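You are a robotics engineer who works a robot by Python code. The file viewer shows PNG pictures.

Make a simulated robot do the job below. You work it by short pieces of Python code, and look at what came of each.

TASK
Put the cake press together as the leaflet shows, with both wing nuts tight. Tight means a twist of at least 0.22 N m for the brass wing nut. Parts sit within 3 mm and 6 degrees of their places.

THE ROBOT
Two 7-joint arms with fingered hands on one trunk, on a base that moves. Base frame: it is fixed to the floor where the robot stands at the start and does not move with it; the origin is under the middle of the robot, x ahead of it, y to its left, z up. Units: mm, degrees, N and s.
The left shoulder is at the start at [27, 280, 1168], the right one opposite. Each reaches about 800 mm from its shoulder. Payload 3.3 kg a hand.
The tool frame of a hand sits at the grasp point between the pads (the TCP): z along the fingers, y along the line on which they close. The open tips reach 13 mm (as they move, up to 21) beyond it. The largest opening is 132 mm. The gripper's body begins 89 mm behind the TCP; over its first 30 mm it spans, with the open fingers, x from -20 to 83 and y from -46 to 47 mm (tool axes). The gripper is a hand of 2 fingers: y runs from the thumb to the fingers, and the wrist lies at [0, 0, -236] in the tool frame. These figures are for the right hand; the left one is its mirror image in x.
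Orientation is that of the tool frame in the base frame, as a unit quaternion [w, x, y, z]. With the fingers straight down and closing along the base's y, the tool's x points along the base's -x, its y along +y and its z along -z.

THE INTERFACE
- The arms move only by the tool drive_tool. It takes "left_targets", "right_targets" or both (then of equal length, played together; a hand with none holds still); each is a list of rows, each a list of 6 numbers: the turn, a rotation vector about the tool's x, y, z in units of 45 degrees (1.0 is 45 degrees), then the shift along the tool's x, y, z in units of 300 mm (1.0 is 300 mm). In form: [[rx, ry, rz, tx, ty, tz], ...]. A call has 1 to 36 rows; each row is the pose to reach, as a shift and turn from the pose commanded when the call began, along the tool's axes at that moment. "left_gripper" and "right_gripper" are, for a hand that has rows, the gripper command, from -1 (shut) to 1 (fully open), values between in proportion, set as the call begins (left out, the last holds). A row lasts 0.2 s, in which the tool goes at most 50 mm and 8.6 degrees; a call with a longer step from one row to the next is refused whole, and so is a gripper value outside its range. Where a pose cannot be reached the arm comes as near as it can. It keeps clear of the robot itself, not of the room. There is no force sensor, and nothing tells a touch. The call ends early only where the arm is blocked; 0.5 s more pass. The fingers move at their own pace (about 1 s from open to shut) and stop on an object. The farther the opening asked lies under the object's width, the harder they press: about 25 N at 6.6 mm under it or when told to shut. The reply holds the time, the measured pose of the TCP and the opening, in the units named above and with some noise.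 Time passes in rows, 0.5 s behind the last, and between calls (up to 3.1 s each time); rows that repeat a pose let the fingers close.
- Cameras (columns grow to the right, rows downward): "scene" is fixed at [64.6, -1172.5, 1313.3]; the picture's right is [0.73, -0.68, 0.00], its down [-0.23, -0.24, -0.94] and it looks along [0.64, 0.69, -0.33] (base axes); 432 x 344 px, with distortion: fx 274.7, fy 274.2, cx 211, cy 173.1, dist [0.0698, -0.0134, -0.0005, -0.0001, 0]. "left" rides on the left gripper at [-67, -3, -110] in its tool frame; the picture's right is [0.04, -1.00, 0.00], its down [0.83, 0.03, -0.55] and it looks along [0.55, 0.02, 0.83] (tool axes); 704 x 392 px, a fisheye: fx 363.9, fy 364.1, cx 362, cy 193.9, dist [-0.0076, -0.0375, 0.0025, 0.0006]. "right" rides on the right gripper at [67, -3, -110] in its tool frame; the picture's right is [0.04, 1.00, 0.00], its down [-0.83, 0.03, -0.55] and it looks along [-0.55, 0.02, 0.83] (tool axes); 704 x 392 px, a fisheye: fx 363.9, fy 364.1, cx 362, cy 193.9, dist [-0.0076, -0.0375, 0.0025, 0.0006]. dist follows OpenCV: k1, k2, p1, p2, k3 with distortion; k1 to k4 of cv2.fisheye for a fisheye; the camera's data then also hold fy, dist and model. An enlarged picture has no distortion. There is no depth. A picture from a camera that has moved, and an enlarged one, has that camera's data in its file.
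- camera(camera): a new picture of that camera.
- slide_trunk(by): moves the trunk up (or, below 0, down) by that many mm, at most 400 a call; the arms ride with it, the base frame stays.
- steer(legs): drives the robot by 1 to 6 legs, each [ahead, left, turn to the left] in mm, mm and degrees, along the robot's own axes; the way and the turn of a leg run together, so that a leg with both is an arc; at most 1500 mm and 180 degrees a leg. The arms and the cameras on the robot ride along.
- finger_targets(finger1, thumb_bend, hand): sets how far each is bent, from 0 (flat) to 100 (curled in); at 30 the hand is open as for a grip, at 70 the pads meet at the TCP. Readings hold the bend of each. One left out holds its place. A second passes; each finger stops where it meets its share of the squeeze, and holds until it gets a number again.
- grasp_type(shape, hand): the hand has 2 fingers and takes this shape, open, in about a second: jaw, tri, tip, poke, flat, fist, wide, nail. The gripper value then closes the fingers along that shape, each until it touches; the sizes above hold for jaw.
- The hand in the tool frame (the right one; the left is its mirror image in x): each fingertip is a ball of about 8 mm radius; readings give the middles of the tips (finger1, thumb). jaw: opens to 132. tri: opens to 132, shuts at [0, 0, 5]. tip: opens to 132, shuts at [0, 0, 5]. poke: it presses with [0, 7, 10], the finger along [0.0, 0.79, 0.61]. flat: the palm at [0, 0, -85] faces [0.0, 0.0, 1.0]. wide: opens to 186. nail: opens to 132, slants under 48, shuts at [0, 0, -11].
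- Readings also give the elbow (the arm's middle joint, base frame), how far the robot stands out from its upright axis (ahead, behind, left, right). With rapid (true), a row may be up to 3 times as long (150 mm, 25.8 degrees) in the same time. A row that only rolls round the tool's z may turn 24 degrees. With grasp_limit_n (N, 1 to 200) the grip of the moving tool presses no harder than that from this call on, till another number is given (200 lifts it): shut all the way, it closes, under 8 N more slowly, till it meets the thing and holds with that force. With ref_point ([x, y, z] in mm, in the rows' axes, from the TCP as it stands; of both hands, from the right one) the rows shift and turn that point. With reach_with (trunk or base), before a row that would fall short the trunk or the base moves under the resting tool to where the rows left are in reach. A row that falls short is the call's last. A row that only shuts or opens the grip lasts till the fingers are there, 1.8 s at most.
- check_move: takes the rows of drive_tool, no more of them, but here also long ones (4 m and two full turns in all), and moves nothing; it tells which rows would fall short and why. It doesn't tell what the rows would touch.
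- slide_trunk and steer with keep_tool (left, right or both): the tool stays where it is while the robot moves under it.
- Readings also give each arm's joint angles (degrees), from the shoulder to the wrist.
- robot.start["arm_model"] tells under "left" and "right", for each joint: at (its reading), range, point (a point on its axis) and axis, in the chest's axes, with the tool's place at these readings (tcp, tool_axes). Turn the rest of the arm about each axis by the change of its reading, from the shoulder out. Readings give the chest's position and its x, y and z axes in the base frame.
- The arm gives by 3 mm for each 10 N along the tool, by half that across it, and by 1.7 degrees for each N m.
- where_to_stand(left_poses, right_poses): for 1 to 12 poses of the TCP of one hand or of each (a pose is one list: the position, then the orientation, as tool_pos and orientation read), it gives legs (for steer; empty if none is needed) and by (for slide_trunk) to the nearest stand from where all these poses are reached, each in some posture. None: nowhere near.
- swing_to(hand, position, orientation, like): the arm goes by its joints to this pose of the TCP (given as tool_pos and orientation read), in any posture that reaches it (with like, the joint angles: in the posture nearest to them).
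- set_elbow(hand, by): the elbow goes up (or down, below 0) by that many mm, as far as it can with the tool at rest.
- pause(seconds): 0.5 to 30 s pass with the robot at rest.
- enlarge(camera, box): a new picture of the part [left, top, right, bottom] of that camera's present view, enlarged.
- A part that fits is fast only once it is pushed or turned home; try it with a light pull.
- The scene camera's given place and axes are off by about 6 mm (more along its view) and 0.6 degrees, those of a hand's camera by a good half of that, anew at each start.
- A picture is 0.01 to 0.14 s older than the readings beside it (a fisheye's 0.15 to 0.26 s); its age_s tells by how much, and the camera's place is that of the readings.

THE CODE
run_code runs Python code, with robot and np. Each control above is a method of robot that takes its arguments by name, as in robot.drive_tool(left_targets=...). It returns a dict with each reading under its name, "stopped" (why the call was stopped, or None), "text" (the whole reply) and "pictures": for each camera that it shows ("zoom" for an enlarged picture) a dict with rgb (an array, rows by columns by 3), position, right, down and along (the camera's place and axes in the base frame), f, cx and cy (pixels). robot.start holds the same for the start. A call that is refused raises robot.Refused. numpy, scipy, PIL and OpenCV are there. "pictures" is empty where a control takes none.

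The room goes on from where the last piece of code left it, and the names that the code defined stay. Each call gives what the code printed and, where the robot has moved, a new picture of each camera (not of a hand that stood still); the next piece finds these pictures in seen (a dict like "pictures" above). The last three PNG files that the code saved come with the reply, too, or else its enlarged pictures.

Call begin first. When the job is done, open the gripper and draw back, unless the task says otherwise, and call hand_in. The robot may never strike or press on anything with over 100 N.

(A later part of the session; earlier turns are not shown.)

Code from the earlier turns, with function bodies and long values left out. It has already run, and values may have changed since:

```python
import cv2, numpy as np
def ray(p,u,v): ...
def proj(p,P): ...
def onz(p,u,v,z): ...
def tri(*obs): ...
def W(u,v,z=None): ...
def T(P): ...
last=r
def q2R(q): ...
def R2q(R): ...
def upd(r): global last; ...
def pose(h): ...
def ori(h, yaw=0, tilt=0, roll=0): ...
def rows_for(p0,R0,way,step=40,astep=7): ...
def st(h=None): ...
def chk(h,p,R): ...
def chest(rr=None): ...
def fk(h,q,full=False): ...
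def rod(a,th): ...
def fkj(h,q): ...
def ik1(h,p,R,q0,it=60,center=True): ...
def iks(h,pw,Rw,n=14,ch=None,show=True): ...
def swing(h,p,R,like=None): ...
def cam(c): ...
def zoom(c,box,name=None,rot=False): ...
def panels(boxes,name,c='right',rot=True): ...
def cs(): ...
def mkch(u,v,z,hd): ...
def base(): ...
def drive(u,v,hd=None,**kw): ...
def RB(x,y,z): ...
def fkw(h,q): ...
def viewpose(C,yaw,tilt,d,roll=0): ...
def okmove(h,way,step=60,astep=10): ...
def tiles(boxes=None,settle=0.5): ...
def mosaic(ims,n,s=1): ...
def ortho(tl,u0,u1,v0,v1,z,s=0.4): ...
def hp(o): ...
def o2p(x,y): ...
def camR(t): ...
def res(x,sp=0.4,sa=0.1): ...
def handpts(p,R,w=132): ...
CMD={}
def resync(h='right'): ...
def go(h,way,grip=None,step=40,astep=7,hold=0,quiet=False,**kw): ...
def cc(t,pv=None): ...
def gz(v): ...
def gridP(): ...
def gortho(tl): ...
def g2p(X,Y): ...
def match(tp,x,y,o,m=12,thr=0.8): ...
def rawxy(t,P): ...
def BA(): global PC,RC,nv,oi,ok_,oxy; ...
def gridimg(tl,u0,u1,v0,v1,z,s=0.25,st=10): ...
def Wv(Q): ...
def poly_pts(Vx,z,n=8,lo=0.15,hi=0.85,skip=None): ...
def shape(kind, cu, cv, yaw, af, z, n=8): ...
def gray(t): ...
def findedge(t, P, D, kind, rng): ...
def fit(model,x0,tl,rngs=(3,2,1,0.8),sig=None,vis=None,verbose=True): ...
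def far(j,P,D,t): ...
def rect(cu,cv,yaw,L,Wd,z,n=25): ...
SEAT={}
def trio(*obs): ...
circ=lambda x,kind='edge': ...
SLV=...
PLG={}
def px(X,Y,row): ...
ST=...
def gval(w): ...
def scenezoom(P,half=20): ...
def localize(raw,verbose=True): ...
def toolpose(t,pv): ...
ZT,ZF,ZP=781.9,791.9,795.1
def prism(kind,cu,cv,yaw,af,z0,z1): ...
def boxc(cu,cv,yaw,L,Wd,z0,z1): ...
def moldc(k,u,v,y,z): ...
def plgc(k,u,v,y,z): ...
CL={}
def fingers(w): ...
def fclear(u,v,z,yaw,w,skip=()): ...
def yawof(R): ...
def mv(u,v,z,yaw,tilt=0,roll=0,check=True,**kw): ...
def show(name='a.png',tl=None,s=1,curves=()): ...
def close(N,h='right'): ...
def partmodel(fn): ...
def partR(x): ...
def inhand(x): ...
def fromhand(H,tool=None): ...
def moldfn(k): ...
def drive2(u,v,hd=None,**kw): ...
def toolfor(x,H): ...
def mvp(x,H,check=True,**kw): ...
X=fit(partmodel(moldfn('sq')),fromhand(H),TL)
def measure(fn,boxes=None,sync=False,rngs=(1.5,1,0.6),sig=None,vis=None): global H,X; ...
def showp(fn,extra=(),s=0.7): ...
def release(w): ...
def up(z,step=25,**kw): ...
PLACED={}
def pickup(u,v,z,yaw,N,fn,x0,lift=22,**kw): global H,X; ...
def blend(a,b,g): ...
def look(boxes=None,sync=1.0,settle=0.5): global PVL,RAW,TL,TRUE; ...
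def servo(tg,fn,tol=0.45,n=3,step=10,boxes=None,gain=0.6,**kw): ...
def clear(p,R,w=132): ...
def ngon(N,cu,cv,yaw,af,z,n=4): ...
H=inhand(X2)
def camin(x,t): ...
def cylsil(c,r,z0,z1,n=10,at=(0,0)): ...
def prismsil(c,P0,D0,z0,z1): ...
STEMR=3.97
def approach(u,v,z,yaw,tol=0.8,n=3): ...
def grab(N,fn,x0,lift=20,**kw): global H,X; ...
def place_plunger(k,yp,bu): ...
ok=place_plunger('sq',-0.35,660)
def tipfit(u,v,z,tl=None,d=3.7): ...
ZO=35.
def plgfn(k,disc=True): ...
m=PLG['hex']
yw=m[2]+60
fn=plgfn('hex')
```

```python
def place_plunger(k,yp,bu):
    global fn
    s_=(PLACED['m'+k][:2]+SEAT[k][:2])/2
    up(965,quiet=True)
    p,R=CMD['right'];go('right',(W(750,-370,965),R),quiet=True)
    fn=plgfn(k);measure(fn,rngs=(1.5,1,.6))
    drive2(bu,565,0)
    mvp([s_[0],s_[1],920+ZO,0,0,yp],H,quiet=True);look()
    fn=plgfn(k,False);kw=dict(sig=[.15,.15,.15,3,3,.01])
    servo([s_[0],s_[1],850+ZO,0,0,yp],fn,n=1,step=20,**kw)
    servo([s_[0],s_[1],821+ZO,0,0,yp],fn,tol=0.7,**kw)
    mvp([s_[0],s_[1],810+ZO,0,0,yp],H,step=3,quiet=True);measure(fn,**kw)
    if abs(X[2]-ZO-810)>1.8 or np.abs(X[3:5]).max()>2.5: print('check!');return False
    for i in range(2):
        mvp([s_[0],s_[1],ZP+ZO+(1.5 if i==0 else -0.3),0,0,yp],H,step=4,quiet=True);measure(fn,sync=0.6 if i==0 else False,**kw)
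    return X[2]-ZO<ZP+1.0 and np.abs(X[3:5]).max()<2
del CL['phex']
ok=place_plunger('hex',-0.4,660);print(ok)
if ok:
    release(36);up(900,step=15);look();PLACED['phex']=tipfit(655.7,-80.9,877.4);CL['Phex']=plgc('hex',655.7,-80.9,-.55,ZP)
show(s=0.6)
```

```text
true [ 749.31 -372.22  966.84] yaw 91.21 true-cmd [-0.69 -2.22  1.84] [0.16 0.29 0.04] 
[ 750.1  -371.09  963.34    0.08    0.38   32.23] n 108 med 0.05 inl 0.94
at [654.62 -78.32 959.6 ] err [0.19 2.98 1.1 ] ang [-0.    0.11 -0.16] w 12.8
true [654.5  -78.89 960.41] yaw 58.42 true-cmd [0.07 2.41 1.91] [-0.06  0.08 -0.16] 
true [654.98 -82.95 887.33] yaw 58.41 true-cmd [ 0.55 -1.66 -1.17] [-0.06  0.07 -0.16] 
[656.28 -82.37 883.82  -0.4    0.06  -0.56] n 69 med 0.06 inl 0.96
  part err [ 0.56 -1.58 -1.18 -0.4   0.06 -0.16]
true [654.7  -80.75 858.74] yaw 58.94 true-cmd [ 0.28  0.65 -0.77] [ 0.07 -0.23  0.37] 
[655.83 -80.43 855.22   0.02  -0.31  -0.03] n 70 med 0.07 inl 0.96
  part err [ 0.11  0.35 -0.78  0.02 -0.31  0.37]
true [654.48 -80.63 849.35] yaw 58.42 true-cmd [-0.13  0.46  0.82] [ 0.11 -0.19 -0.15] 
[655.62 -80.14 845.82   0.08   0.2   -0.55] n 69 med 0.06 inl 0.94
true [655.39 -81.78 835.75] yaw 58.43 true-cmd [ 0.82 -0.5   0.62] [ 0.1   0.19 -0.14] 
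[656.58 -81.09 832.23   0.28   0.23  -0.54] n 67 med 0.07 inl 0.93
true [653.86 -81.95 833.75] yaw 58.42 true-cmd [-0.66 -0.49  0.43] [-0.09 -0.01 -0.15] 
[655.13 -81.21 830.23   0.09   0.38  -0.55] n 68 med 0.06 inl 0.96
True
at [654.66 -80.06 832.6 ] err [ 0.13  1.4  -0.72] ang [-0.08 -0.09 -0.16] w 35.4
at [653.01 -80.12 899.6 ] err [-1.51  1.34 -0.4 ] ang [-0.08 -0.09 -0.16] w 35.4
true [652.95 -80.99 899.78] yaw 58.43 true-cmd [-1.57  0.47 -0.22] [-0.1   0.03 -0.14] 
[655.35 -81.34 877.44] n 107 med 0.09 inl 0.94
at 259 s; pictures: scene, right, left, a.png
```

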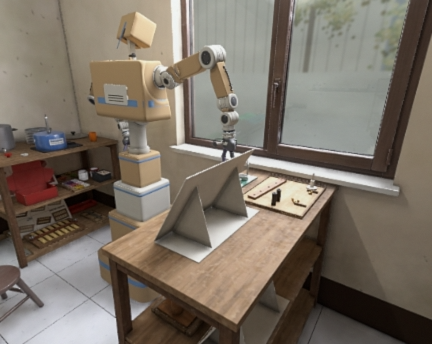

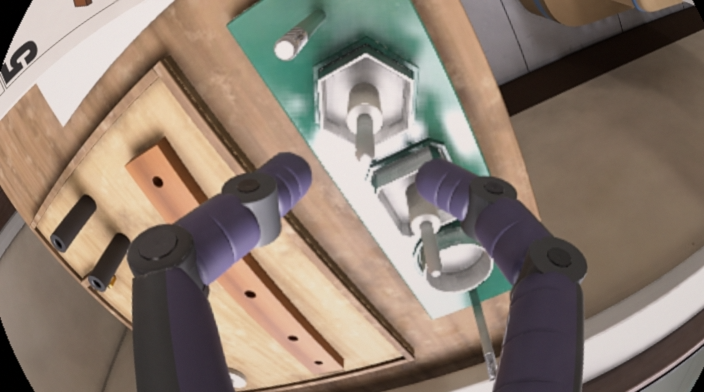

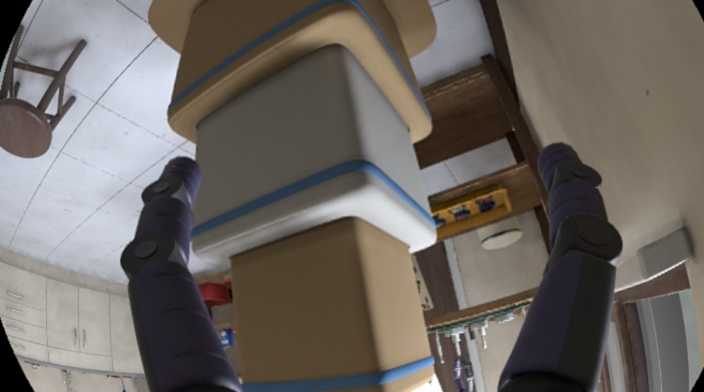

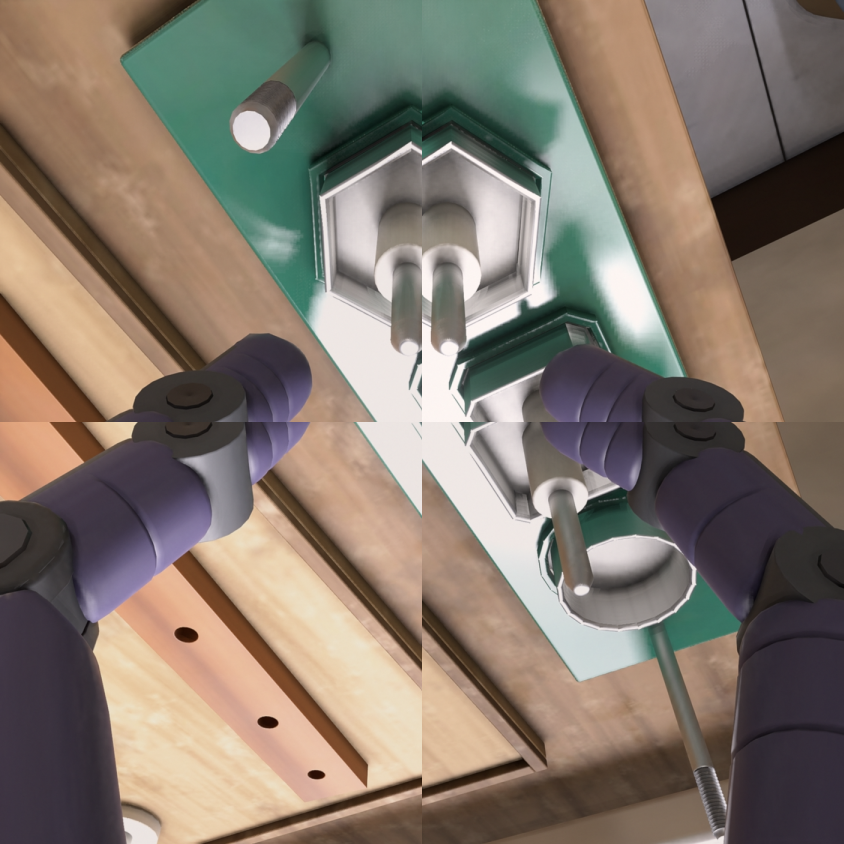

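```python
up(960,quiet=True);mv(780,-110,960,70,quiet=True)
drive2(700,318,0);cs()
m=PLG['rd'];yw=70
print(fclear(m[0],m[1],832,yw,36,('prd',)),clear(W(m[0],m[1],832),ori('right',yw),36),okmove('right',[(W(m[0],m[1],905),ori('right',yw)),(W(m[0],m[1],830),ori('right',yw))]))
mv(m[0],m[1],905,yw);look()
fn=plgfn('rd')
approach(m[0],m[1],832,yw);print(last['right_joint angles'])
grab(12,fn,[m[0],m[1],ZF+ZO,0,0,m[2]],rngs=(2,1.2,.6),sig=[50,50,50,50,50,2])
showp(fn,s=0.6)
```

```text
at [ 781.13 -106.94  960.2 ] err [1.13 3.06 0.2 ] ang [ 0.33 -0.09  0.2 ] w 35.4
chest T [ 701.98  313.81 1305.7 ] x [ 1.   -0.01 -0.01] travel [-588.0, 173.0] out [280.0, 311.0, 589.0, 736.0] base [698.62 314.32] -0.9000000000000004
(30.0, 'post0') {'leaf': 304, 'sill': 56, 'win': 109} (True, 'every row is in reach')
at [ 890.51 -420.13  906.3 ] err [0.37 1.32 1.3 ] ang [-0.11  0.03  0.09] w 35.4
true [ 890.18 -419.94  907.14] yaw 70.00 true-cmd [0.05 1.52 2.14] [-0.19 -0.09  0.  ] 
Traceback (most recent call last):
  File "code59", line 8, in <module>
    approach(m[0],m[1],832,yw);print(last['right_joint angles'])
    ~~~~~~~~^^^^^^^^^^^^^^^^^^
  File "code54", line 17, in approach
    mv(u,v,z,yaw,step=15,quiet=True);look(sync=0.6)
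    ~~^^^^^^^^^^^^^^^^^^^^^^^^^^^^^^
  File "code39", line 14, in mv
    if not ok: raise RuntimeError(t)
               ^^^^^^^^^^^^^^^^^^^^^
RuntimeError: right hand would fall short: row 1, 2 (row 1: joint 1 at its end (1 is at the shoulder); short by 23.0 mm and 0.0 degrees; another posture of the arm reaches the last pose; with reach_with the robot looks for a place from which the rows are in reach)
at 265 s; pictures: scene, right, left, 694_zoom.png, 695_zoom.png, 696_zoom.png
```

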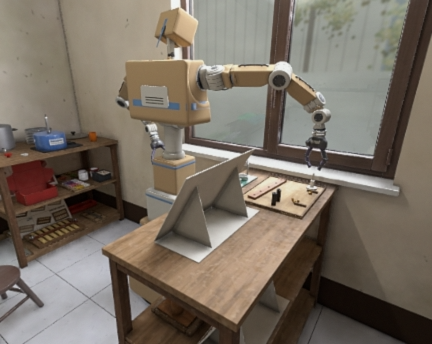

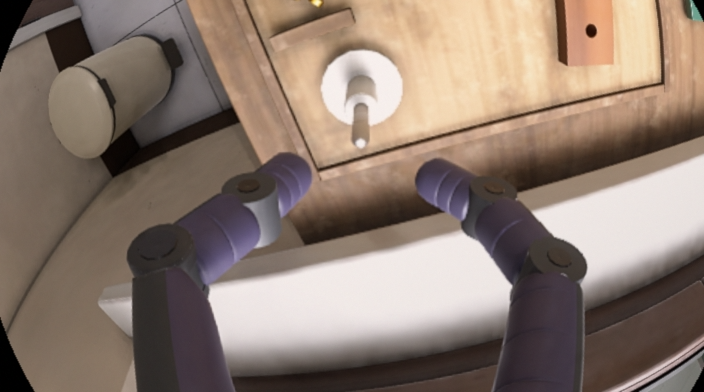

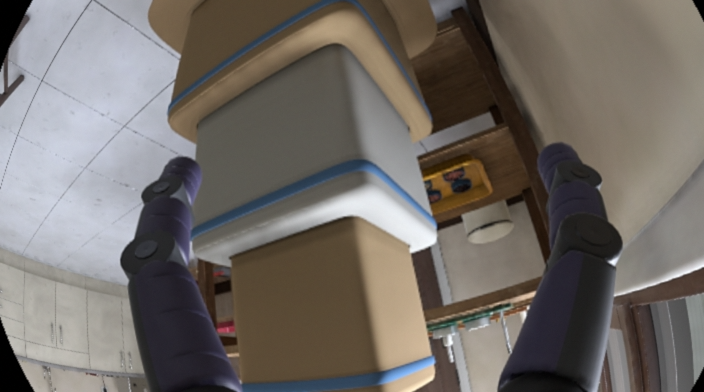

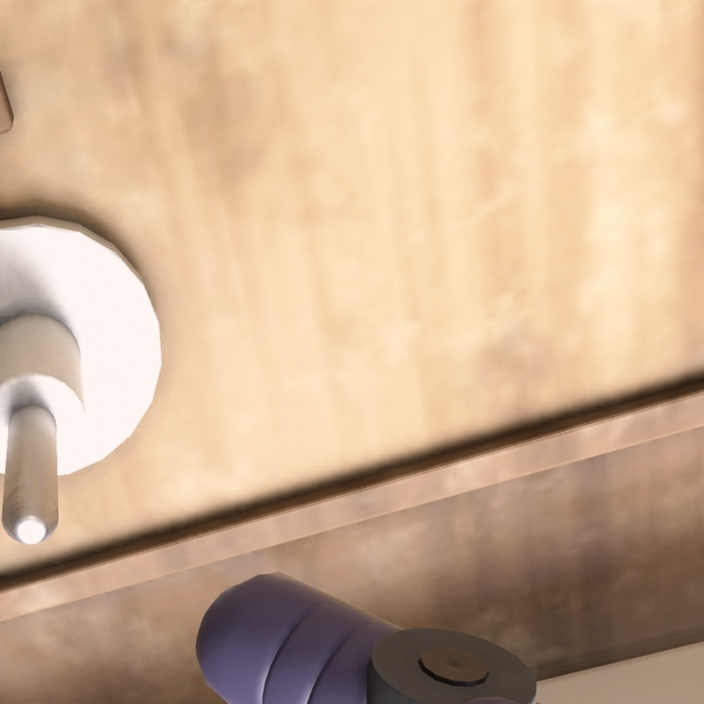

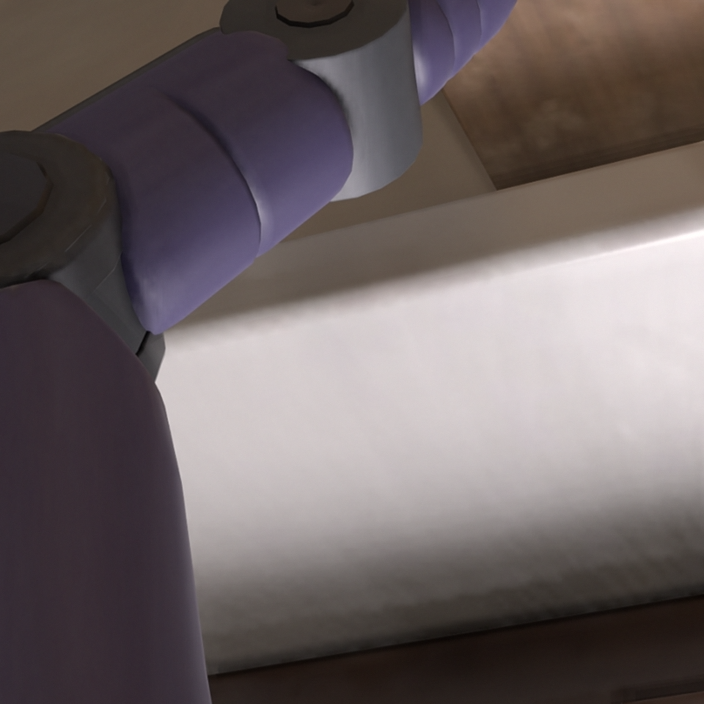

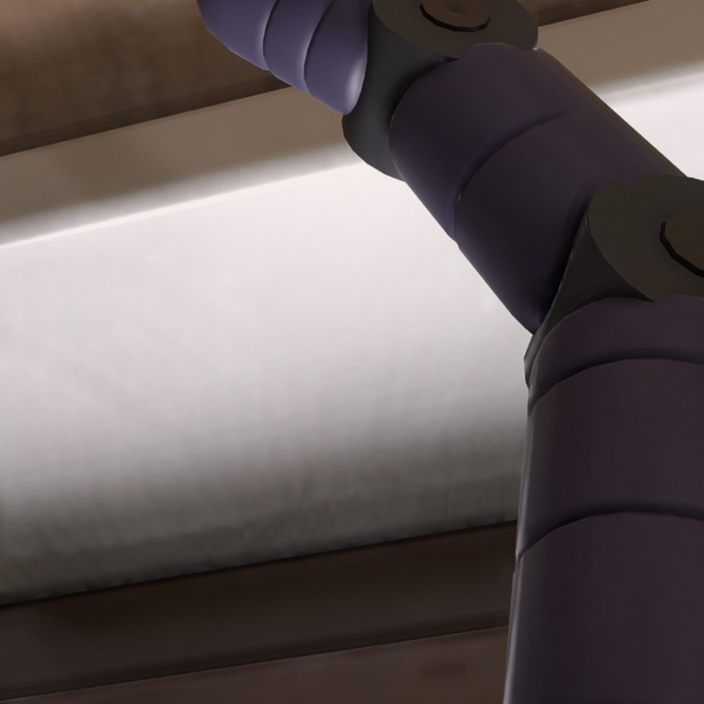

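```python
print(last['right_joint angles'],T(last['right_elbow']))
up(1000,quiet=True)
upd(robot.slide_trunk(by=-80));resync();st('right');cs()
print(okmove('right',[(W(m[0],m[1],905),ori('right',yw)),(W(m[0],m[1],830),ori('right',yw))]))
iks('right',W(m[0],m[1],832),ori('right',yw));
```

```text
[-61.8, 104.9, 1.1, 56.4, -35.1, 35.5, 13.8] [ 791.35 -245.5  1314.  ]
right T [ 890.43 -420.52  919.8 ] z-axis [ 0. -0. -1.] y-axis [ 0.34  0.94 -0.  ] w 35.4 j [-24.1, 108.8, -21.3, 61.2, -53.0, 36.4, 3.8] elb [ 773.23 -245.63 1294.8 ]
chest T [ 704.85  314.32 1226.8 ] x [ 1.   -0.01 -0.02] travel [-508.0, 253.0] out [280.0, 311.0, 590.0, 800.0] base [698.6  314.73] -0.9000000000000004
(True, 'every row is in reach')
right [  22.   47.   73.   45.  -56. -100.  -93.] margin 15 elbow T [ 787. -198. 1065.]
right [ 93.  58. 133.  46.  56.  30.  86.] margin 14 elbow T [ 850. -225. 1212.]
right [ 68.  77. -95.  32. -70.  20. -22.] margin 14 elbow T [ 799. -243. 1189.]
right [ 25.  65.  40.  19. -76. -68. -66.] margin 8 elbow T [ 777. -237. 1139.]
right [ 56.  52.  58.  16.  76. -63. 146.] margin 8 elbow T [ 852. -212. 1148.]
right [-59. 109. -12.  58. -21.  39.  24.] margin 7 elbow T [ 804. -244. 1247.]
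at 268 s; pictures: scene, right, left
```

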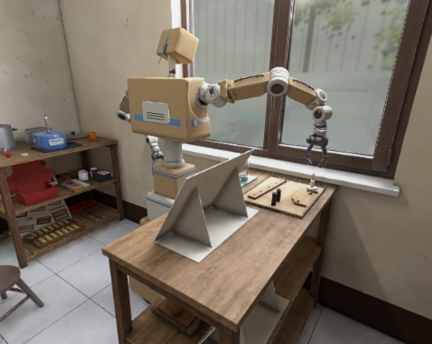

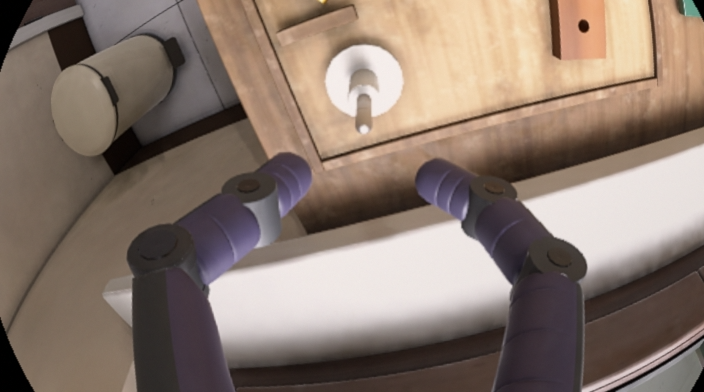

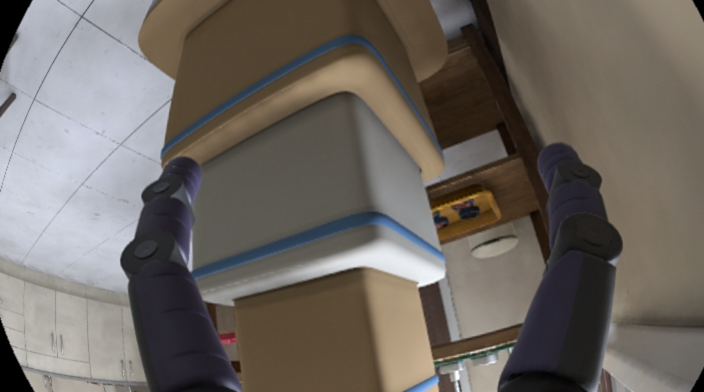

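```python
mv(m[0],m[1],900,yw,quiet=True);look()
approach(m[0],m[1],832,yw);print(last['right_joint angles'])
grab(12,fn,[m[0],m[1],ZF+ZO,0,0,m[2]],rngs=(2,1.2,.6),sig=[50,50,50,50,50,2])
showp(fn,s=0.6)
```

```text
true [ 889.44 -423.42  899.8 ] yaw 69.99 true-cmd [-0.7  -1.96 -0.2 ] [ 0.16  0.01 -0.01] 
true [ 891.36 -420.27  833.98] yaw 70.05 true-cmd [1.22 1.19 1.98] [0.07 0.1  0.05] 
true [ 890.07 -421.67  832.57] yaw 70.03 true-cmd [-0.07 -0.22  0.57] [0.17 0.07 0.03] 
[-58.3, 105.3, -3.1, 56.6, -33.6, 37.0, 14.6]
at [ 890.6  -420.66  830.9 ] err [ 0.51  0.93 -1.44] ang [ 0.12 -0.1   0.07] w 14.2
tips [[0.0, 14.9, 5.4], [0.8, -13.7, 4.6]] [66.0, 66.0]
true [ 891.04 -421.32  851.56] yaw 70.00 true-cmd [ 0.94  0.27 -0.78] [ 0.07  0.03 -0.01] 
[ 892.47 -421.01  845.01   -0.18    1.36    7.53] n 102 med 0.07 inl 0.88
in hand [-1.26  0.76  6.55] w 14.2
at 277 s; pictures: scene, right, a.png
```

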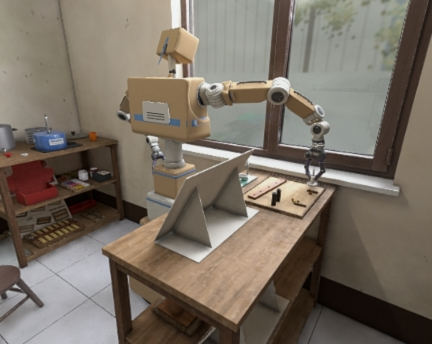

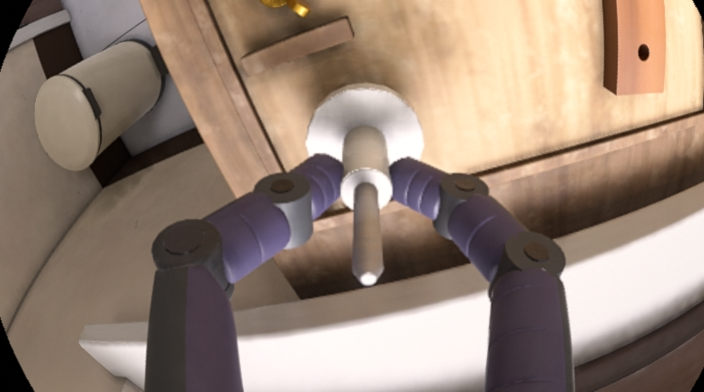

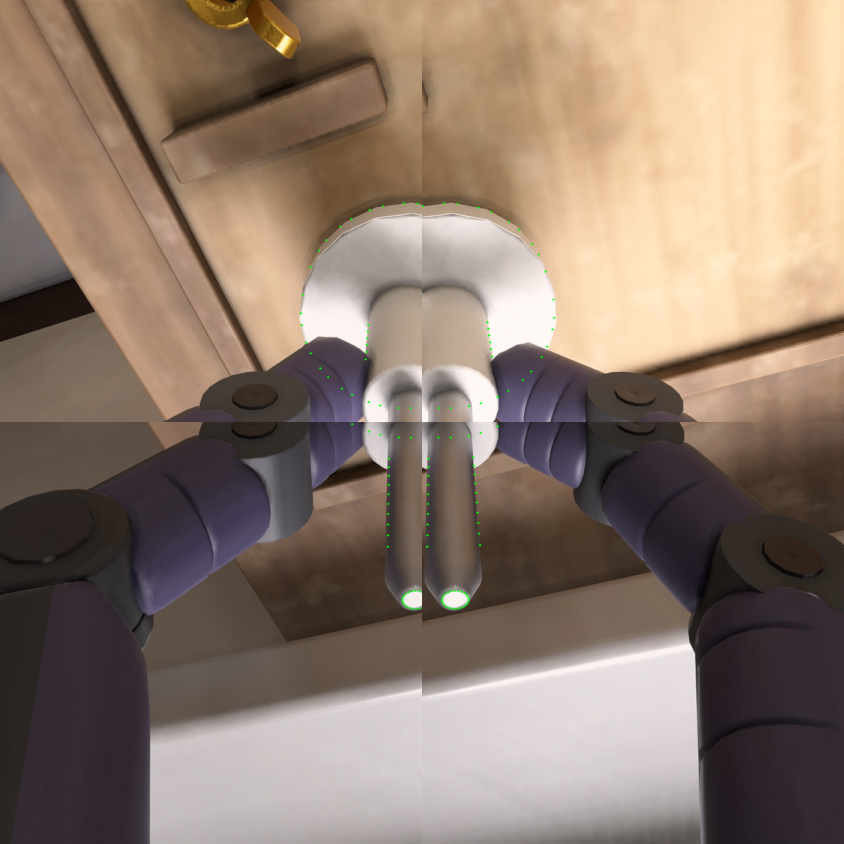

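```python
def plgfn(k,disc=True):
    memo={}
    def fn(x,t):
        t=t if t is not None else TL[0];c=camin(x,t)
        c0=memo.setdefault((id(t),tuple(np.round(T(t['position']),1))),c)
        P,D=shape('rd',0,0,0,3.7,82.3-ZO)
        o=[(P[::2],D[::2],'edge'),cylsil(c,STEMR,50-ZO,72-ZO)+('edge',),cylsil(c,8.95,12-ZO,27-ZO,6)+('edge',)]
        P,D=shape('rd',0,0,0,17.7,43.2-ZO);o.append((P[::2],D[::2],'edge'))
        if disc:
            P0,D0=ngon(20,0,0,0,48.5,0,3) if k=='rd' else shape(k,0,0,0,PLG[k][3],0,8)
            s_=(P0[:,:2]@c0[:2])/np.linalg.norm(P0[:,:2],axis=1)/np.linalg.norm(c0[:2])>-0.1
            o.append(prismsil(c0,P0[s_],D0[s_],-ZO,8.8-ZO)+('edge',))
            P1=P0[s_].copy();P1[:,2]=8.8-ZO;o.append((P1,D0[s_],'in'))
        return o
    return fn
fn=plgfn('rd');X=fit(partmodel(fn),X,TL,rngs=(1,.6,.5),sig=[50,50,50,50,50,2]);H=inhand(X);print(H[0])
del CL['prd']
up(930,quiet=True);p,R=CMD['right'];go('right',(W(790,-380,940),R),quiet=True)
upd(robot.slide_trunk(by=80));resync()
ok=place_plunger('rd',17.5,690);print(ok)
if ok:
    release(36);up(900,step=15);look();PLACED['prd']=tipfit(803.6,-82.3,877.4);CL['Prd']=plgc('rd',803.6,-82.3,-.55,ZP)
show(s=0.6)
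```

```text
[ 892.06 -420.83  845.72   -0.22    0.85    7.32] n 158 med 0.12 inl 0.96
[-0.81  0.8   5.84]
at [ 891.47 -420.43  927.3 ] err [ 1.37  1.15 -2.7 ] ang [-0.03 -0.18  0.07] w 14.2
at [ 791.14 -378.25  936.8 ] err [ 1.14  1.75 -3.2 ] ang [ 0.01 -0.07  0.07] w 14.1
true [ 750.73 -370.01  965.41] yaw 70.01 true-cmd [ 0.73 -0.01  0.41] [-0.09  0.06 -0.08] 
[ 751.42 -369.6   960.98   -0.39    0.21    6.98] n 164 med 0.07 inl 0.95
at [803.84 -78.54 959.2 ] err [ 0.74  4.23 -0.22] ang [-0.1   0.03 -0.36] w 14.1
true [803.75 -81.21 960.84] yaw 80.20 true-cmd [0.65 1.57 1.42] [-0.05  0.07 -0.33] 
true [802.51 -85.18 890.07] yaw 80.71 true-cmd [-0.58 -2.4   0.66] [-0.    0.06  0.18] 
[803.04 -84.44 885.6    0.13   0.11  17.68] n 98 med 0.07 inl 0.93
  part err [-0.66 -2.23  0.6   0.13  0.11  0.18]
true [802.62 -83.19 859.7 ] yaw 80.71 true-cmd [-0.54 -0.24 -0.78] [0.1  0.14 0.18] 
[802.96 -82.59 855.16   0.06   0.06  17.68] n 99 med 0.06 inl 0.94
  part err [-0.74 -0.37 -0.84  0.06  0.06  0.18]
true [803.04 -83.24 860.03] yaw 80.72 true-cmd [-0.32 -0.43 -0.51] [0.06 0.02 0.19] 
[803.4  -82.62 855.47   0.06   0.13  17.69] n 99 med 0.06 inl 0.94
  part err [-0.3  -0.41 -0.53  0.06  0.13  0.19]
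true [803.56 -82.66 849.43] yaw 80.22 true-cmd [ 0.23  0.17 -0.14] [ 0.   -0.49 -0.32] 
[804.03 -82.08 844.88   0.05  -0.24  17.18] n 99 med 0.08 inl 0.90
true [804.25 -83.01 836.11] yaw 80.23 true-cmd [ 1.   -0.22 -0.04] [ 0.08 -0.25 -0.31] 
[804.7  -82.25 831.55   0.13   0.29  17.19] n 100 med 0.08 inl 0.90
true [802.99 -83.39 834.66] yaw 80.73 true-cmd [-0.25 -0.42  0.3 ] [-0.23  0.04  0.19] 
[803.66 -82.58 830.09   0.24   0.12  17.69] n 102 med 0.07 inl 0.89
True
at [803.55 -82.78 833.9 ] err [ 0.31  0.19 -0.46] ang [-0.2   0.02  0.1 ] w 36.8
at [803.59 -81.15 898.3 ] err [ 0.35  1.82 -1.7 ] ang [-0.26 -0.32  0.09] w 37.2
true [802.57 -82.79 899.39] yaw 80.70 true-cmd [-0.67  0.18 -0.61] [-0.04 -0.26  0.16] 
[803.9  -82.59 877.49] n 120 med 0.04 inl 0.97
at 300 s; pictures: scene, right, left, a.png
```

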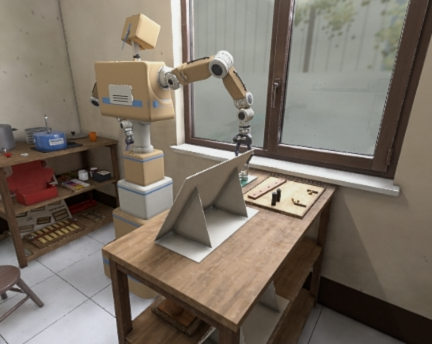

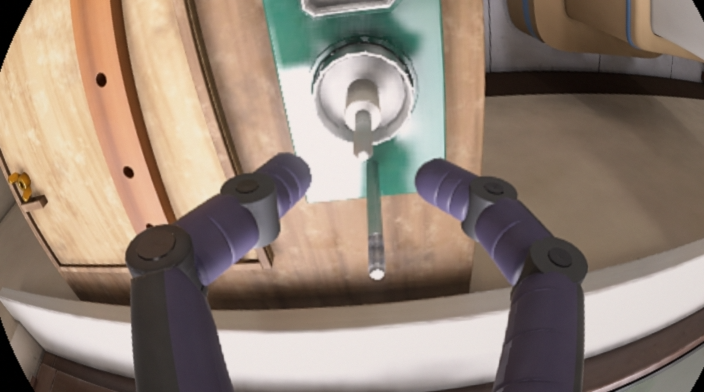

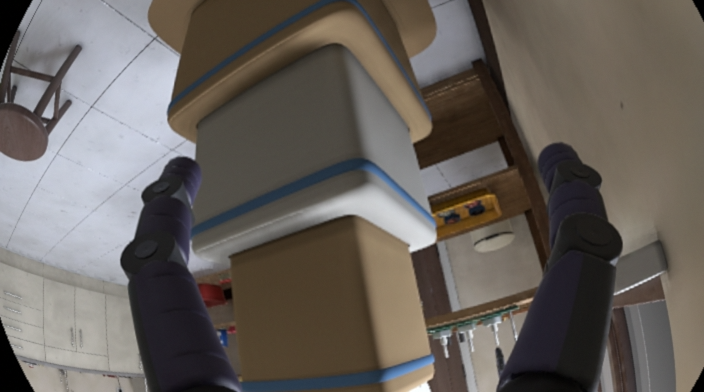

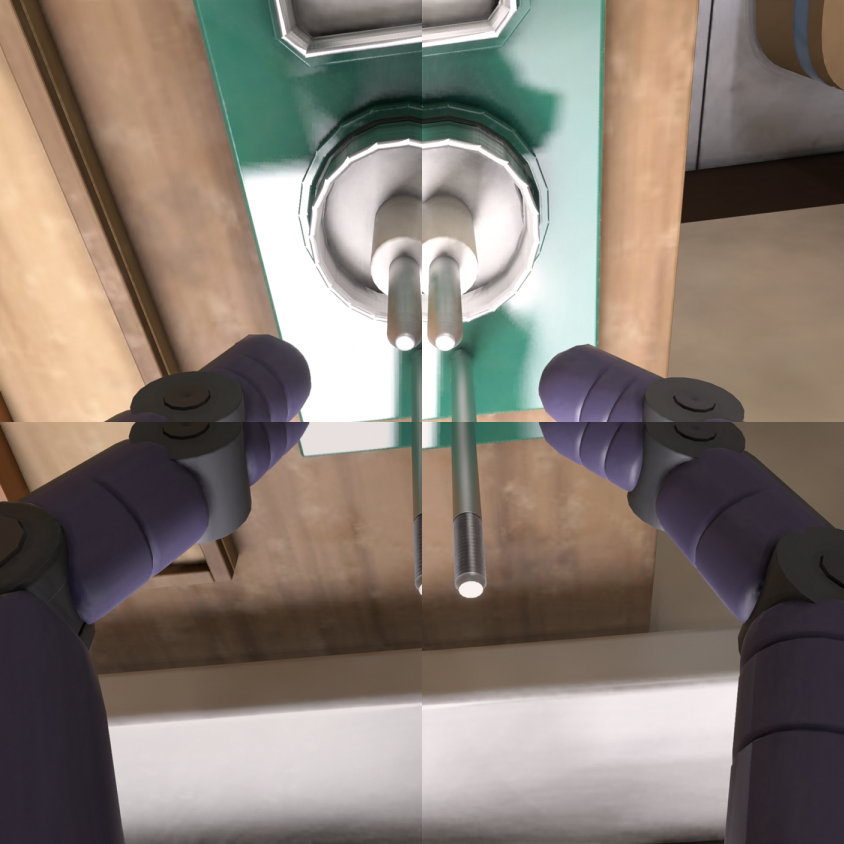

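```python
ZS=48.
def slvfn(bottom=True):
    memo={}
    def fn(x,t):
        t=t if t is not None else TL[0];c=camin(x,t)
        c0=memo.setdefault((id(t),tuple(np.round(T(t['position']),1))),c)
        P,D=shape('rd',0,0,0,19.9,57.8-ZS)
        o=[(P,D,'edge'),cylsil(c,9.95,3-ZS,36-ZS,12)+('edge',)]
        if bottom:
            P,D=shape('rd',0,0,0,19.9,-ZS);s_=(P[:,:2]@c0[:2])/9.95/np.linalg.norm(c0[:2])>0.25
            o.append((P[s_],D[s_],'edge'))
        return o
    return fn
up(960,quiet=True);mv(720,-110,960,60,grip=gval(38),quiet=True)
drive2(660,330,0)
m=SLV[0];yw=70
print(fclear(m[0],m[1],845,yw,38,('s0',)),clear(W(m[0],m[1],845),ori('right',yw),38),clear(W(m[0],m[1],980),ori('right',yw),38))
mv(m[0],m[1],890,yw);look()
fn=slvfn()
approach(m[0],m[1],845,yw,tol=0.7);print(last['right_joint angles'])
grab(12,fn,[m[0],m[1],ZF+ZS,0,0,0],rngs=(2,1.2,.6),sig=[50,50,50,50,50,.01])
showp(fn,s=0.6)
```

```text
at [ 718.93 -106.19  958.9 ] err [-1.07  3.81 -1.1 ] ang [-0.21  0.08 -0.06] w 38.5
(29.9, 's1') {'leaf': 58, 'sill': 285, 'win': 344} {'leaf': 57, 'sill': 316, 'win': 344}
at [ 656.81 -343.16  888.2 ] err [ 1.41  0.02 -1.8 ] ang [0.  0.  0.2] w 38.9
true [ 656.14 -343.22  889.34] yaw 70.09 true-cmd [ 0.75 -0.04 -0.66] [-0.11  0.08  0.09] 
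true [ 654.83 -344.42  845.79] yaw 70.08 true-cmd [-0.57 -1.24  0.79] [-0.06  0.09  0.08] 
true [ 654.63 -343.42  845.32] yaw 70.08 true-cmd [-0.77 -0.24  0.32] [ 0.24 -0.28  0.08] 
true [ 655.15 -343.21  845.38] yaw 69.59 true-cmd [-0.25 -0.03  0.38] [ 0.04  0.2  -0.41] 
[36.0, 103.6, -119.2, 85.6, -7.5, 15.4, 11.7]
at [ 654.95 -341.33  844.  ] err [-0.3   1.87 -1.23] ang [ 0.04  0.1  -0.13] w 17.0
tips [[-0.3, 14.6, 5.5], [0.8, -15.6, 4.2]] [66.0, 65.0]
true [ 655.52 -343.49  864.3 ] yaw 69.58 true-cmd [ 0.27 -0.29 -0.93] [-0.04  0.08 -0.18] 
[ 655.73 -343.75  859.71   -0.17    0.19    0.  ] n 114 med 0.02 inl 0.95
in hand [-0.3  -0.16  4.59] w 17.0
at 312 s; pictures: scene, right, left, a.png
```

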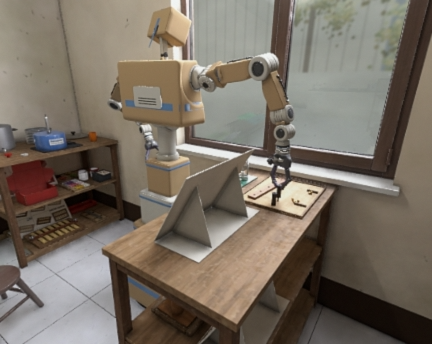

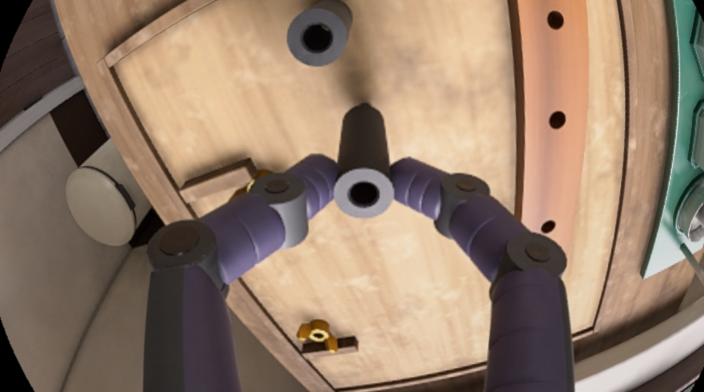

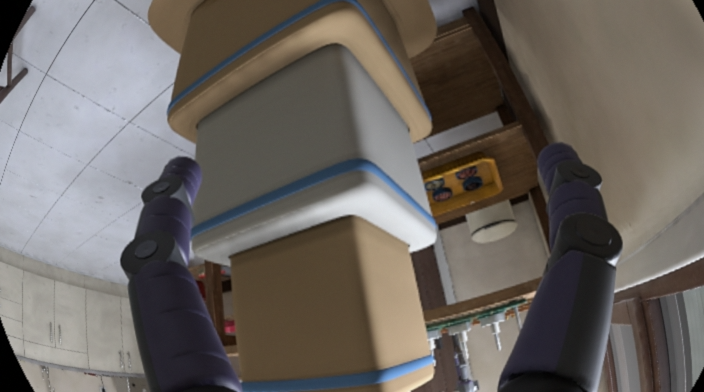

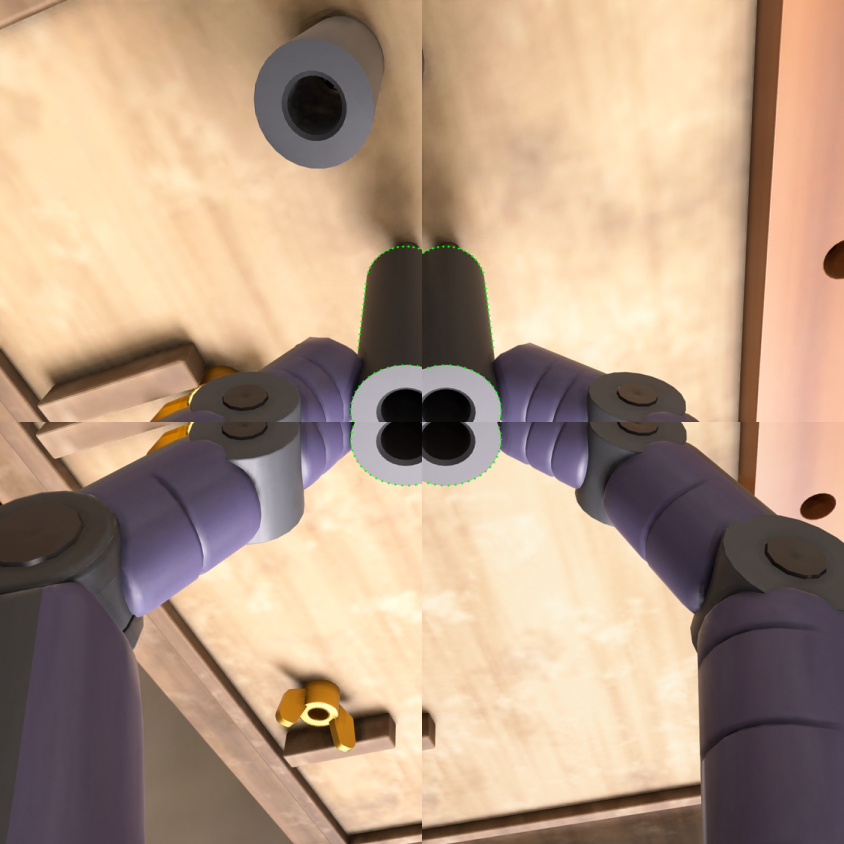

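```python
SG=dict(sig=[50,50,50,50,50,.01])
up(910,step=10,quiet=True);measure(fn,**SG);print(H[0]);pegimg=TL
del CL['s0']
up(985,quiet=True);p,R=CMD['right'];go('right',(W(760,-345,985),R),quiet=True)
drive2(660,565,0)
def hover_sleeve(s_,yp):
    mvp([s_[0],s_[1],925+ZS,0,0,yp],H,quiet=True);measure(fn,sync=1,**SG)
    print('stud',end=' ');fit(lambda x,t:circ(x,'in'),s_,TL,rngs=(1.5,1,0.6),sig=[9,9,.05,.05])
    servo([s_[0],s_[1],895+ZS,0,0,yp],fn,n=4,step=12,tol=0.5,**SG)
    print('bottom',X[:3]+partR(X)@[0,0,-ZS]-np.r_[s_[:2],0],last['right_joint angles'])
hover_sleeve(ST[0],5)
showp(fn,s=0.6);show('b.png',pegimg,s=0.5)
```

```text
true [ 654.95 -344.12  909.77] yaw 69.58 true-cmd [-0.3  -0.92 -0.23] [-0.07  0.08 -0.17] 
[ 655.26 -344.13  905.18   -0.24    0.18    0.01] n 117 med 0.02 inl 0.99
[-0.31  0.11  4.59]
true [858.79 -84.26 977.71] yaw 74.58 true-cmd [ 1.42 -1.38  0.12] [-0.   -0.05 -0.  ] 
[858.84 -84.37 972.98  -0.28   0.2    5.  ] n 117 med 0.02 inl 1.00
stud [857.64 -83.03   5.99 890.8 ] n 90 med 0.03 inl 1.00
at [856.8  -79.48 945.6 ] err [-0.84  3.29 -2.13] ang [-0.16  0.03  0.1 ] w 17.4
true [856.92 -80.89 946.98] yaw 74.59 true-cmd [-0.72  1.87 -0.75] [-0.12  0.23  0.01] 
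[857.12 -80.83 942.36  -0.14   0.25   5.01] n 116 med 0.02 inl 0.99
  part err [-0.58  2.02 -0.64 -0.14  0.25  0.01]
true [857.26 -82.35 948.33] yaw 74.56 true-cmd [-0.22  0.57  0.71] [ 0.21 -0.04 -0.02] 
[857.46 -82.51 943.73   0.21  -0.03   4.98] n 115 med 0.02 inl 1.00
  part err [-0.24  0.34  0.73  0.21 -0.03 -0.02]
bottom [ -0.21   0.51 895.73] [3.6, 104.5, -40.7, 88.7, -52.4, 15.9, 13.4]
at 323 s; pictures: scene, right, left, a.png, b.png
```

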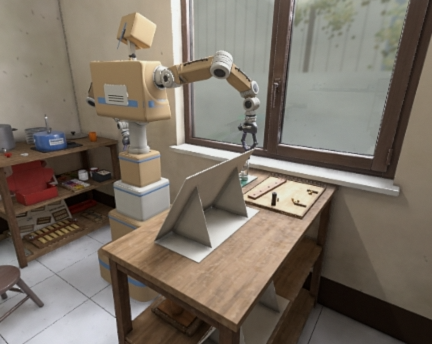

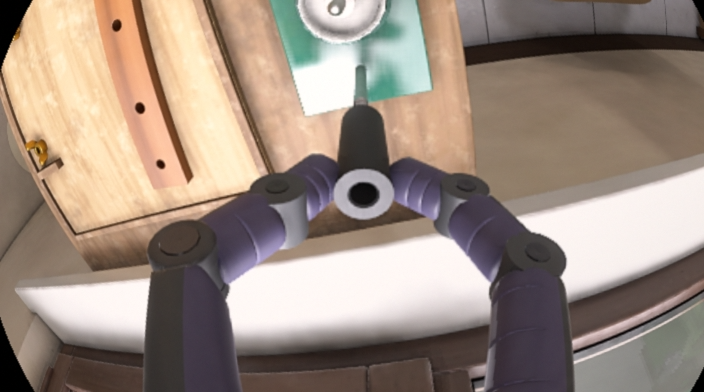

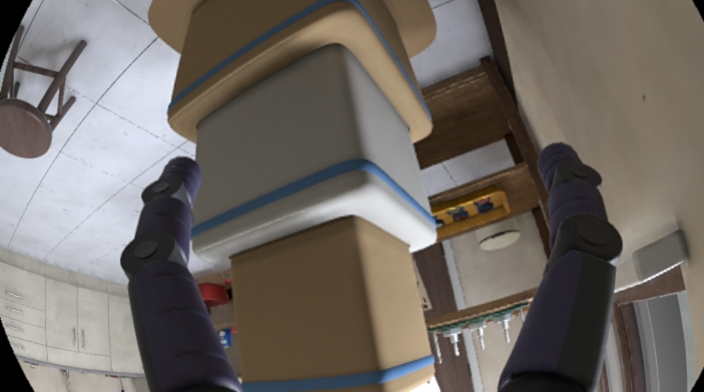

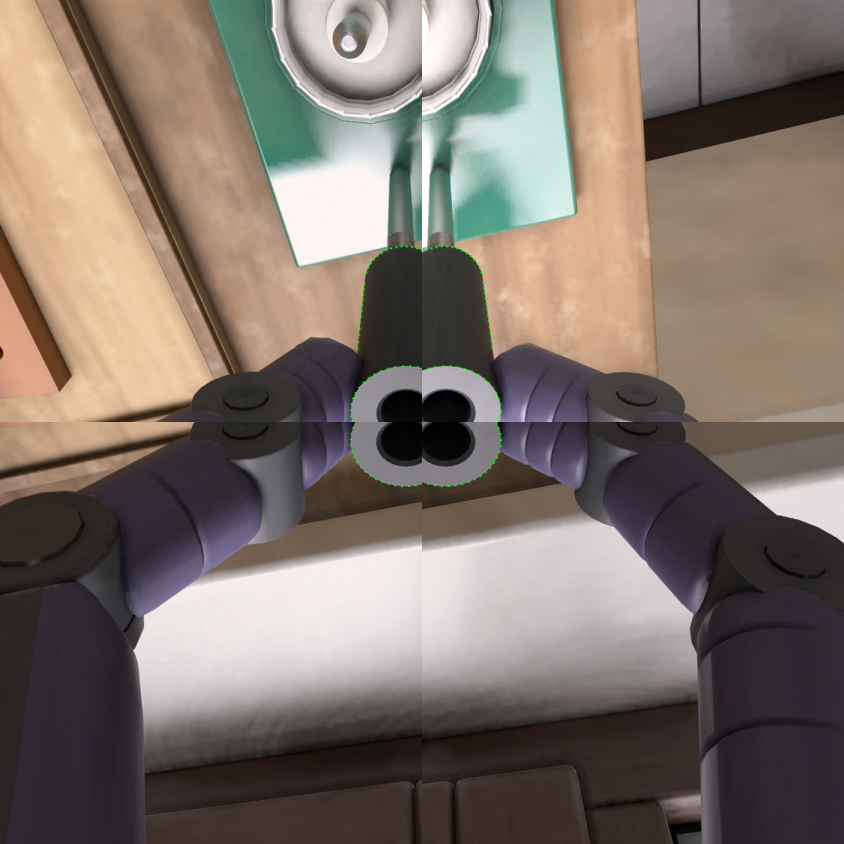

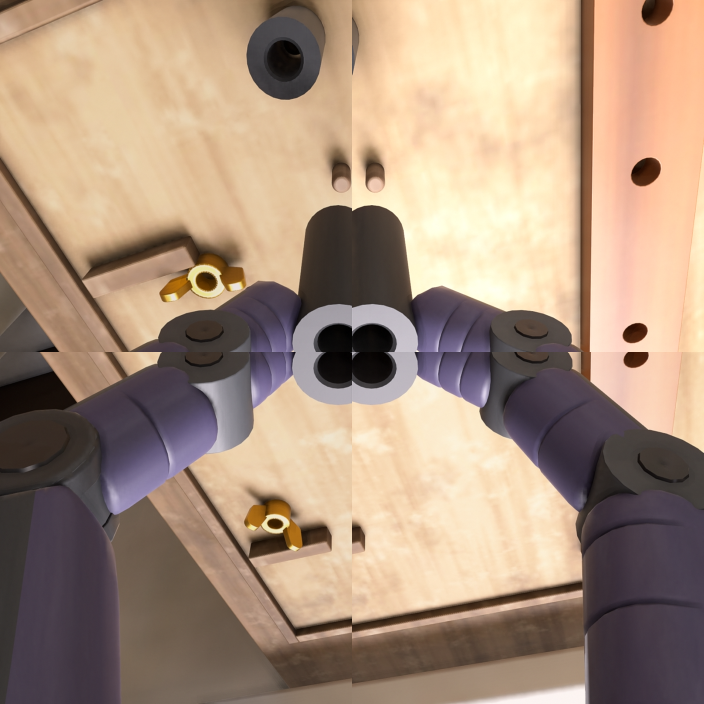

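```python
def insert_sleeve(s_,yp):
    H0=H
    for zb,stp in ((885,2.5),(865,5),(830,6),(803,6),(ZP,3)):
        mvp([s_[0],s_[1],zb+ZS,0,0,yp],H0,step=stp,quiet=True);measure(fn,sync=0.3,**SG)
        b=X[:3]+partR(X)@[0,0,-ZS]-np.r_[s_[:2],zb];print('  bottom err',b,'hand',H[0])
        if b[2]>2.5 or np.hypot(*b[:2])>2.2: print('check!');return False
    return True
ok=insert_sleeve(ST[0],5)
if ok:
    release(38);up(915,step=15);look();PLACED['s0']=fit(lambda x,t:circ(x),[ST[0][0],ST[0][1],19.9,852.9],TL,rngs=(1.5,1,0.6),sig=[9,9,.02,9])
show(s=0.6)
```

```text
true [856.55 -82.25 938.83] yaw 74.59 true-cmd [-0.95  0.42  1.24] [ 0.21 -0.08  0.01] 
[856.8  -82.15 934.22   0.07  -0.29   5.01] n 117 med 0.02 inl 0.98
  bottom err [-0.66  0.75  1.22] hand [-0.2   0.1   4.61]
true [857.08 -82.43 918.89] yaw 74.59 true-cmd [-0.42  0.25  1.3 ] [ 0.19 -0.06  0.01] 
[857.37 -82.41 914.3    0.18  -0.05   5.01] n 117 med 0.02 inl 0.99
  bottom err [-0.29  0.59  1.3 ] hand [-0.26  0.03  4.59]
true [856.85 -82.01 882.86] yaw 74.62 true-cmd [-0.65  0.66  0.26] [-0.28  0.13  0.04] 
[857.26 -82.16 878.23  -0.65  -0.74   5.04] n 116 med 0.02 inl 0.99
  bottom err [0.17 0.14 0.24] hand [-0.43 -0.05  4.63]
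true [856.93 -81.84 855.3 ] yaw 74.64 true-cmd [-0.57  0.84 -0.3 ] [-0.34  0.15  0.06] 
[857.54 -82.19 850.58  -0.1    0.36   5.06] n 107 med 0.03 inl 0.93
  bottom err [-0.46  0.57 -0.42] hand [-0.68 -0.19  4.72]
true [857.15 -82.99 847.7 ] yaw 74.64 true-cmd [-0.35 -0.31  0.  ] [-0.28  0.1   0.06] 
[857.64 -83.17 843.13  -0.17  -0.15   5.06] n 102 med 0.03 inl 0.89
  bottom err [ 0.06 -0.46  0.03] hand [-0.51 -0.07  4.57]
at [858.28 -82.14 847.1 ] err [ 0.88  0.63 -0.6 ] ang [-0.35 -0.04 -0.03] w 39.8
at [858.26 -82.24 913.6 ] err [ 0.86  0.53 -1.4 ] ang [-0.35 -0.04  0.08] w 39.8
true [857.43 -83.04 915.59] yaw 74.61 true-cmd [ 0.04 -0.27  0.59] [-0.22  0.08  0.01] 
[857.66 -83.4   19.9  852.98] n 52 med 0.02 inl 0.94
at 336 s; pictures: scene, right, a.png
```

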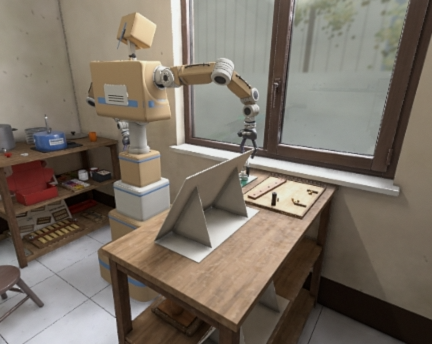

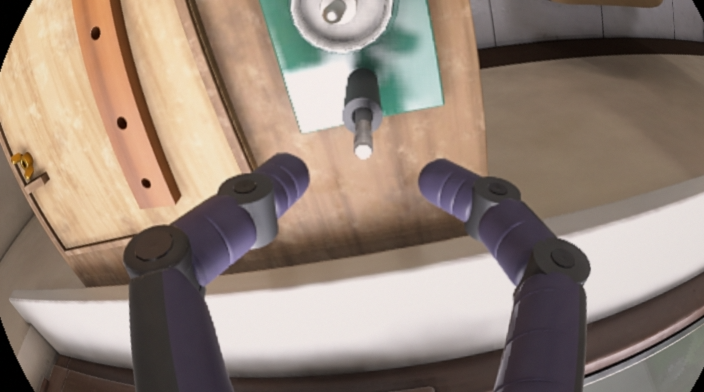

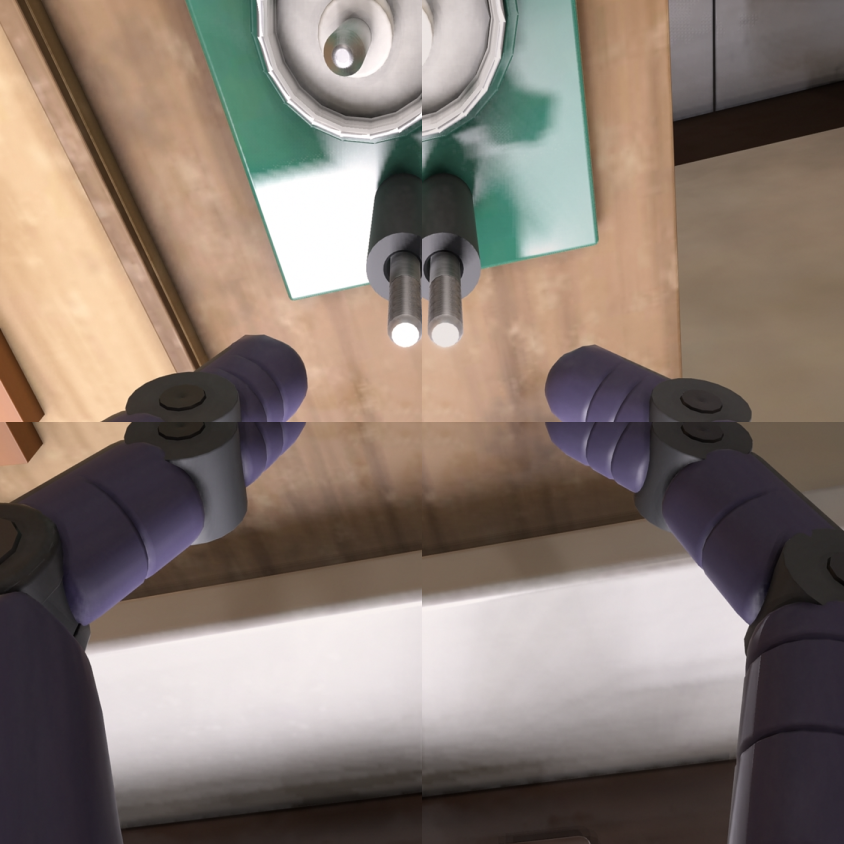

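```python
CL['S0']=prism('rd',*ST[0][:2],0,20,ZP,853)
m=SLV[1];yw=0
print([(y,clear(W(m[0],m[1],845),ori('right',y),38)['leaf'],clear(W(m[0],m[1],915),ori('right',y),38)['leaf']) for y in (-45,-20,0,30,60,90)])
up(965,quiet=True);mv(720,-110,965,yw,quiet=True)
drive2(660,330,0)
mv(m[0]+30,m[1],895,yw,quiet=True);mv(m[0],m[1],885,yw,quiet=True);look()
fn=slvfn()
approach(m[0],m[1],845,yw,tol=0.7);print(last['right_joint angles'])
grab(12,fn,[m[0],m[1],ZF+ZS,0,0,0],rngs=(2,1.2,.6),**SG)
showp(fn,s=0.5)
```

```text
[(-45, 52, 51), (-20, 41, 44), (0, 18, 17), (30, 35, 25), (60, 24, 17), (90, 24, 22)]
at [ 603.65 -346.99  883.3 ] err [-1.82 -3.65 -1.7 ] ang [ 0.29 -0.36 -0.07] w 39.9
true [ 604.76 -347.57  884.65] yaw -0.16 true-cmd [-0.71 -4.23 -0.35] [ 0.1  -0.19 -0.16] 
true [ 605.34 -342.78  845.11] yaw 0.31 true-cmd [-0.13  0.56  0.11] [ 0.16 -0.1   0.31] 
[49.9, 106.1, -137.7, 82.8, -2.8, 17.8, 76.7]
at [ 605.79 -341.72  844.1 ] err [ 0.4   1.29 -0.96] ang [0.06 0.05 0.15] w 18.1
tips [[0.3, 16.9, 4.7], [0.5, -15.0, 3.7]] [65.0, 65.0]
true [ 604.36 -343.91  864.56] yaw 0.28 true-cmd [-1.02 -0.91 -0.5 ] [ 0.1  -0.01  0.09] 
[ 604.91 -344.04  861.03    2.28    1.43   -0.  ] n 101 med 0.07 inl 0.90
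in hand [-0.15  0.54  3.53] w 18.1
at 349 s; pictures: scene, right, left, a.png
```

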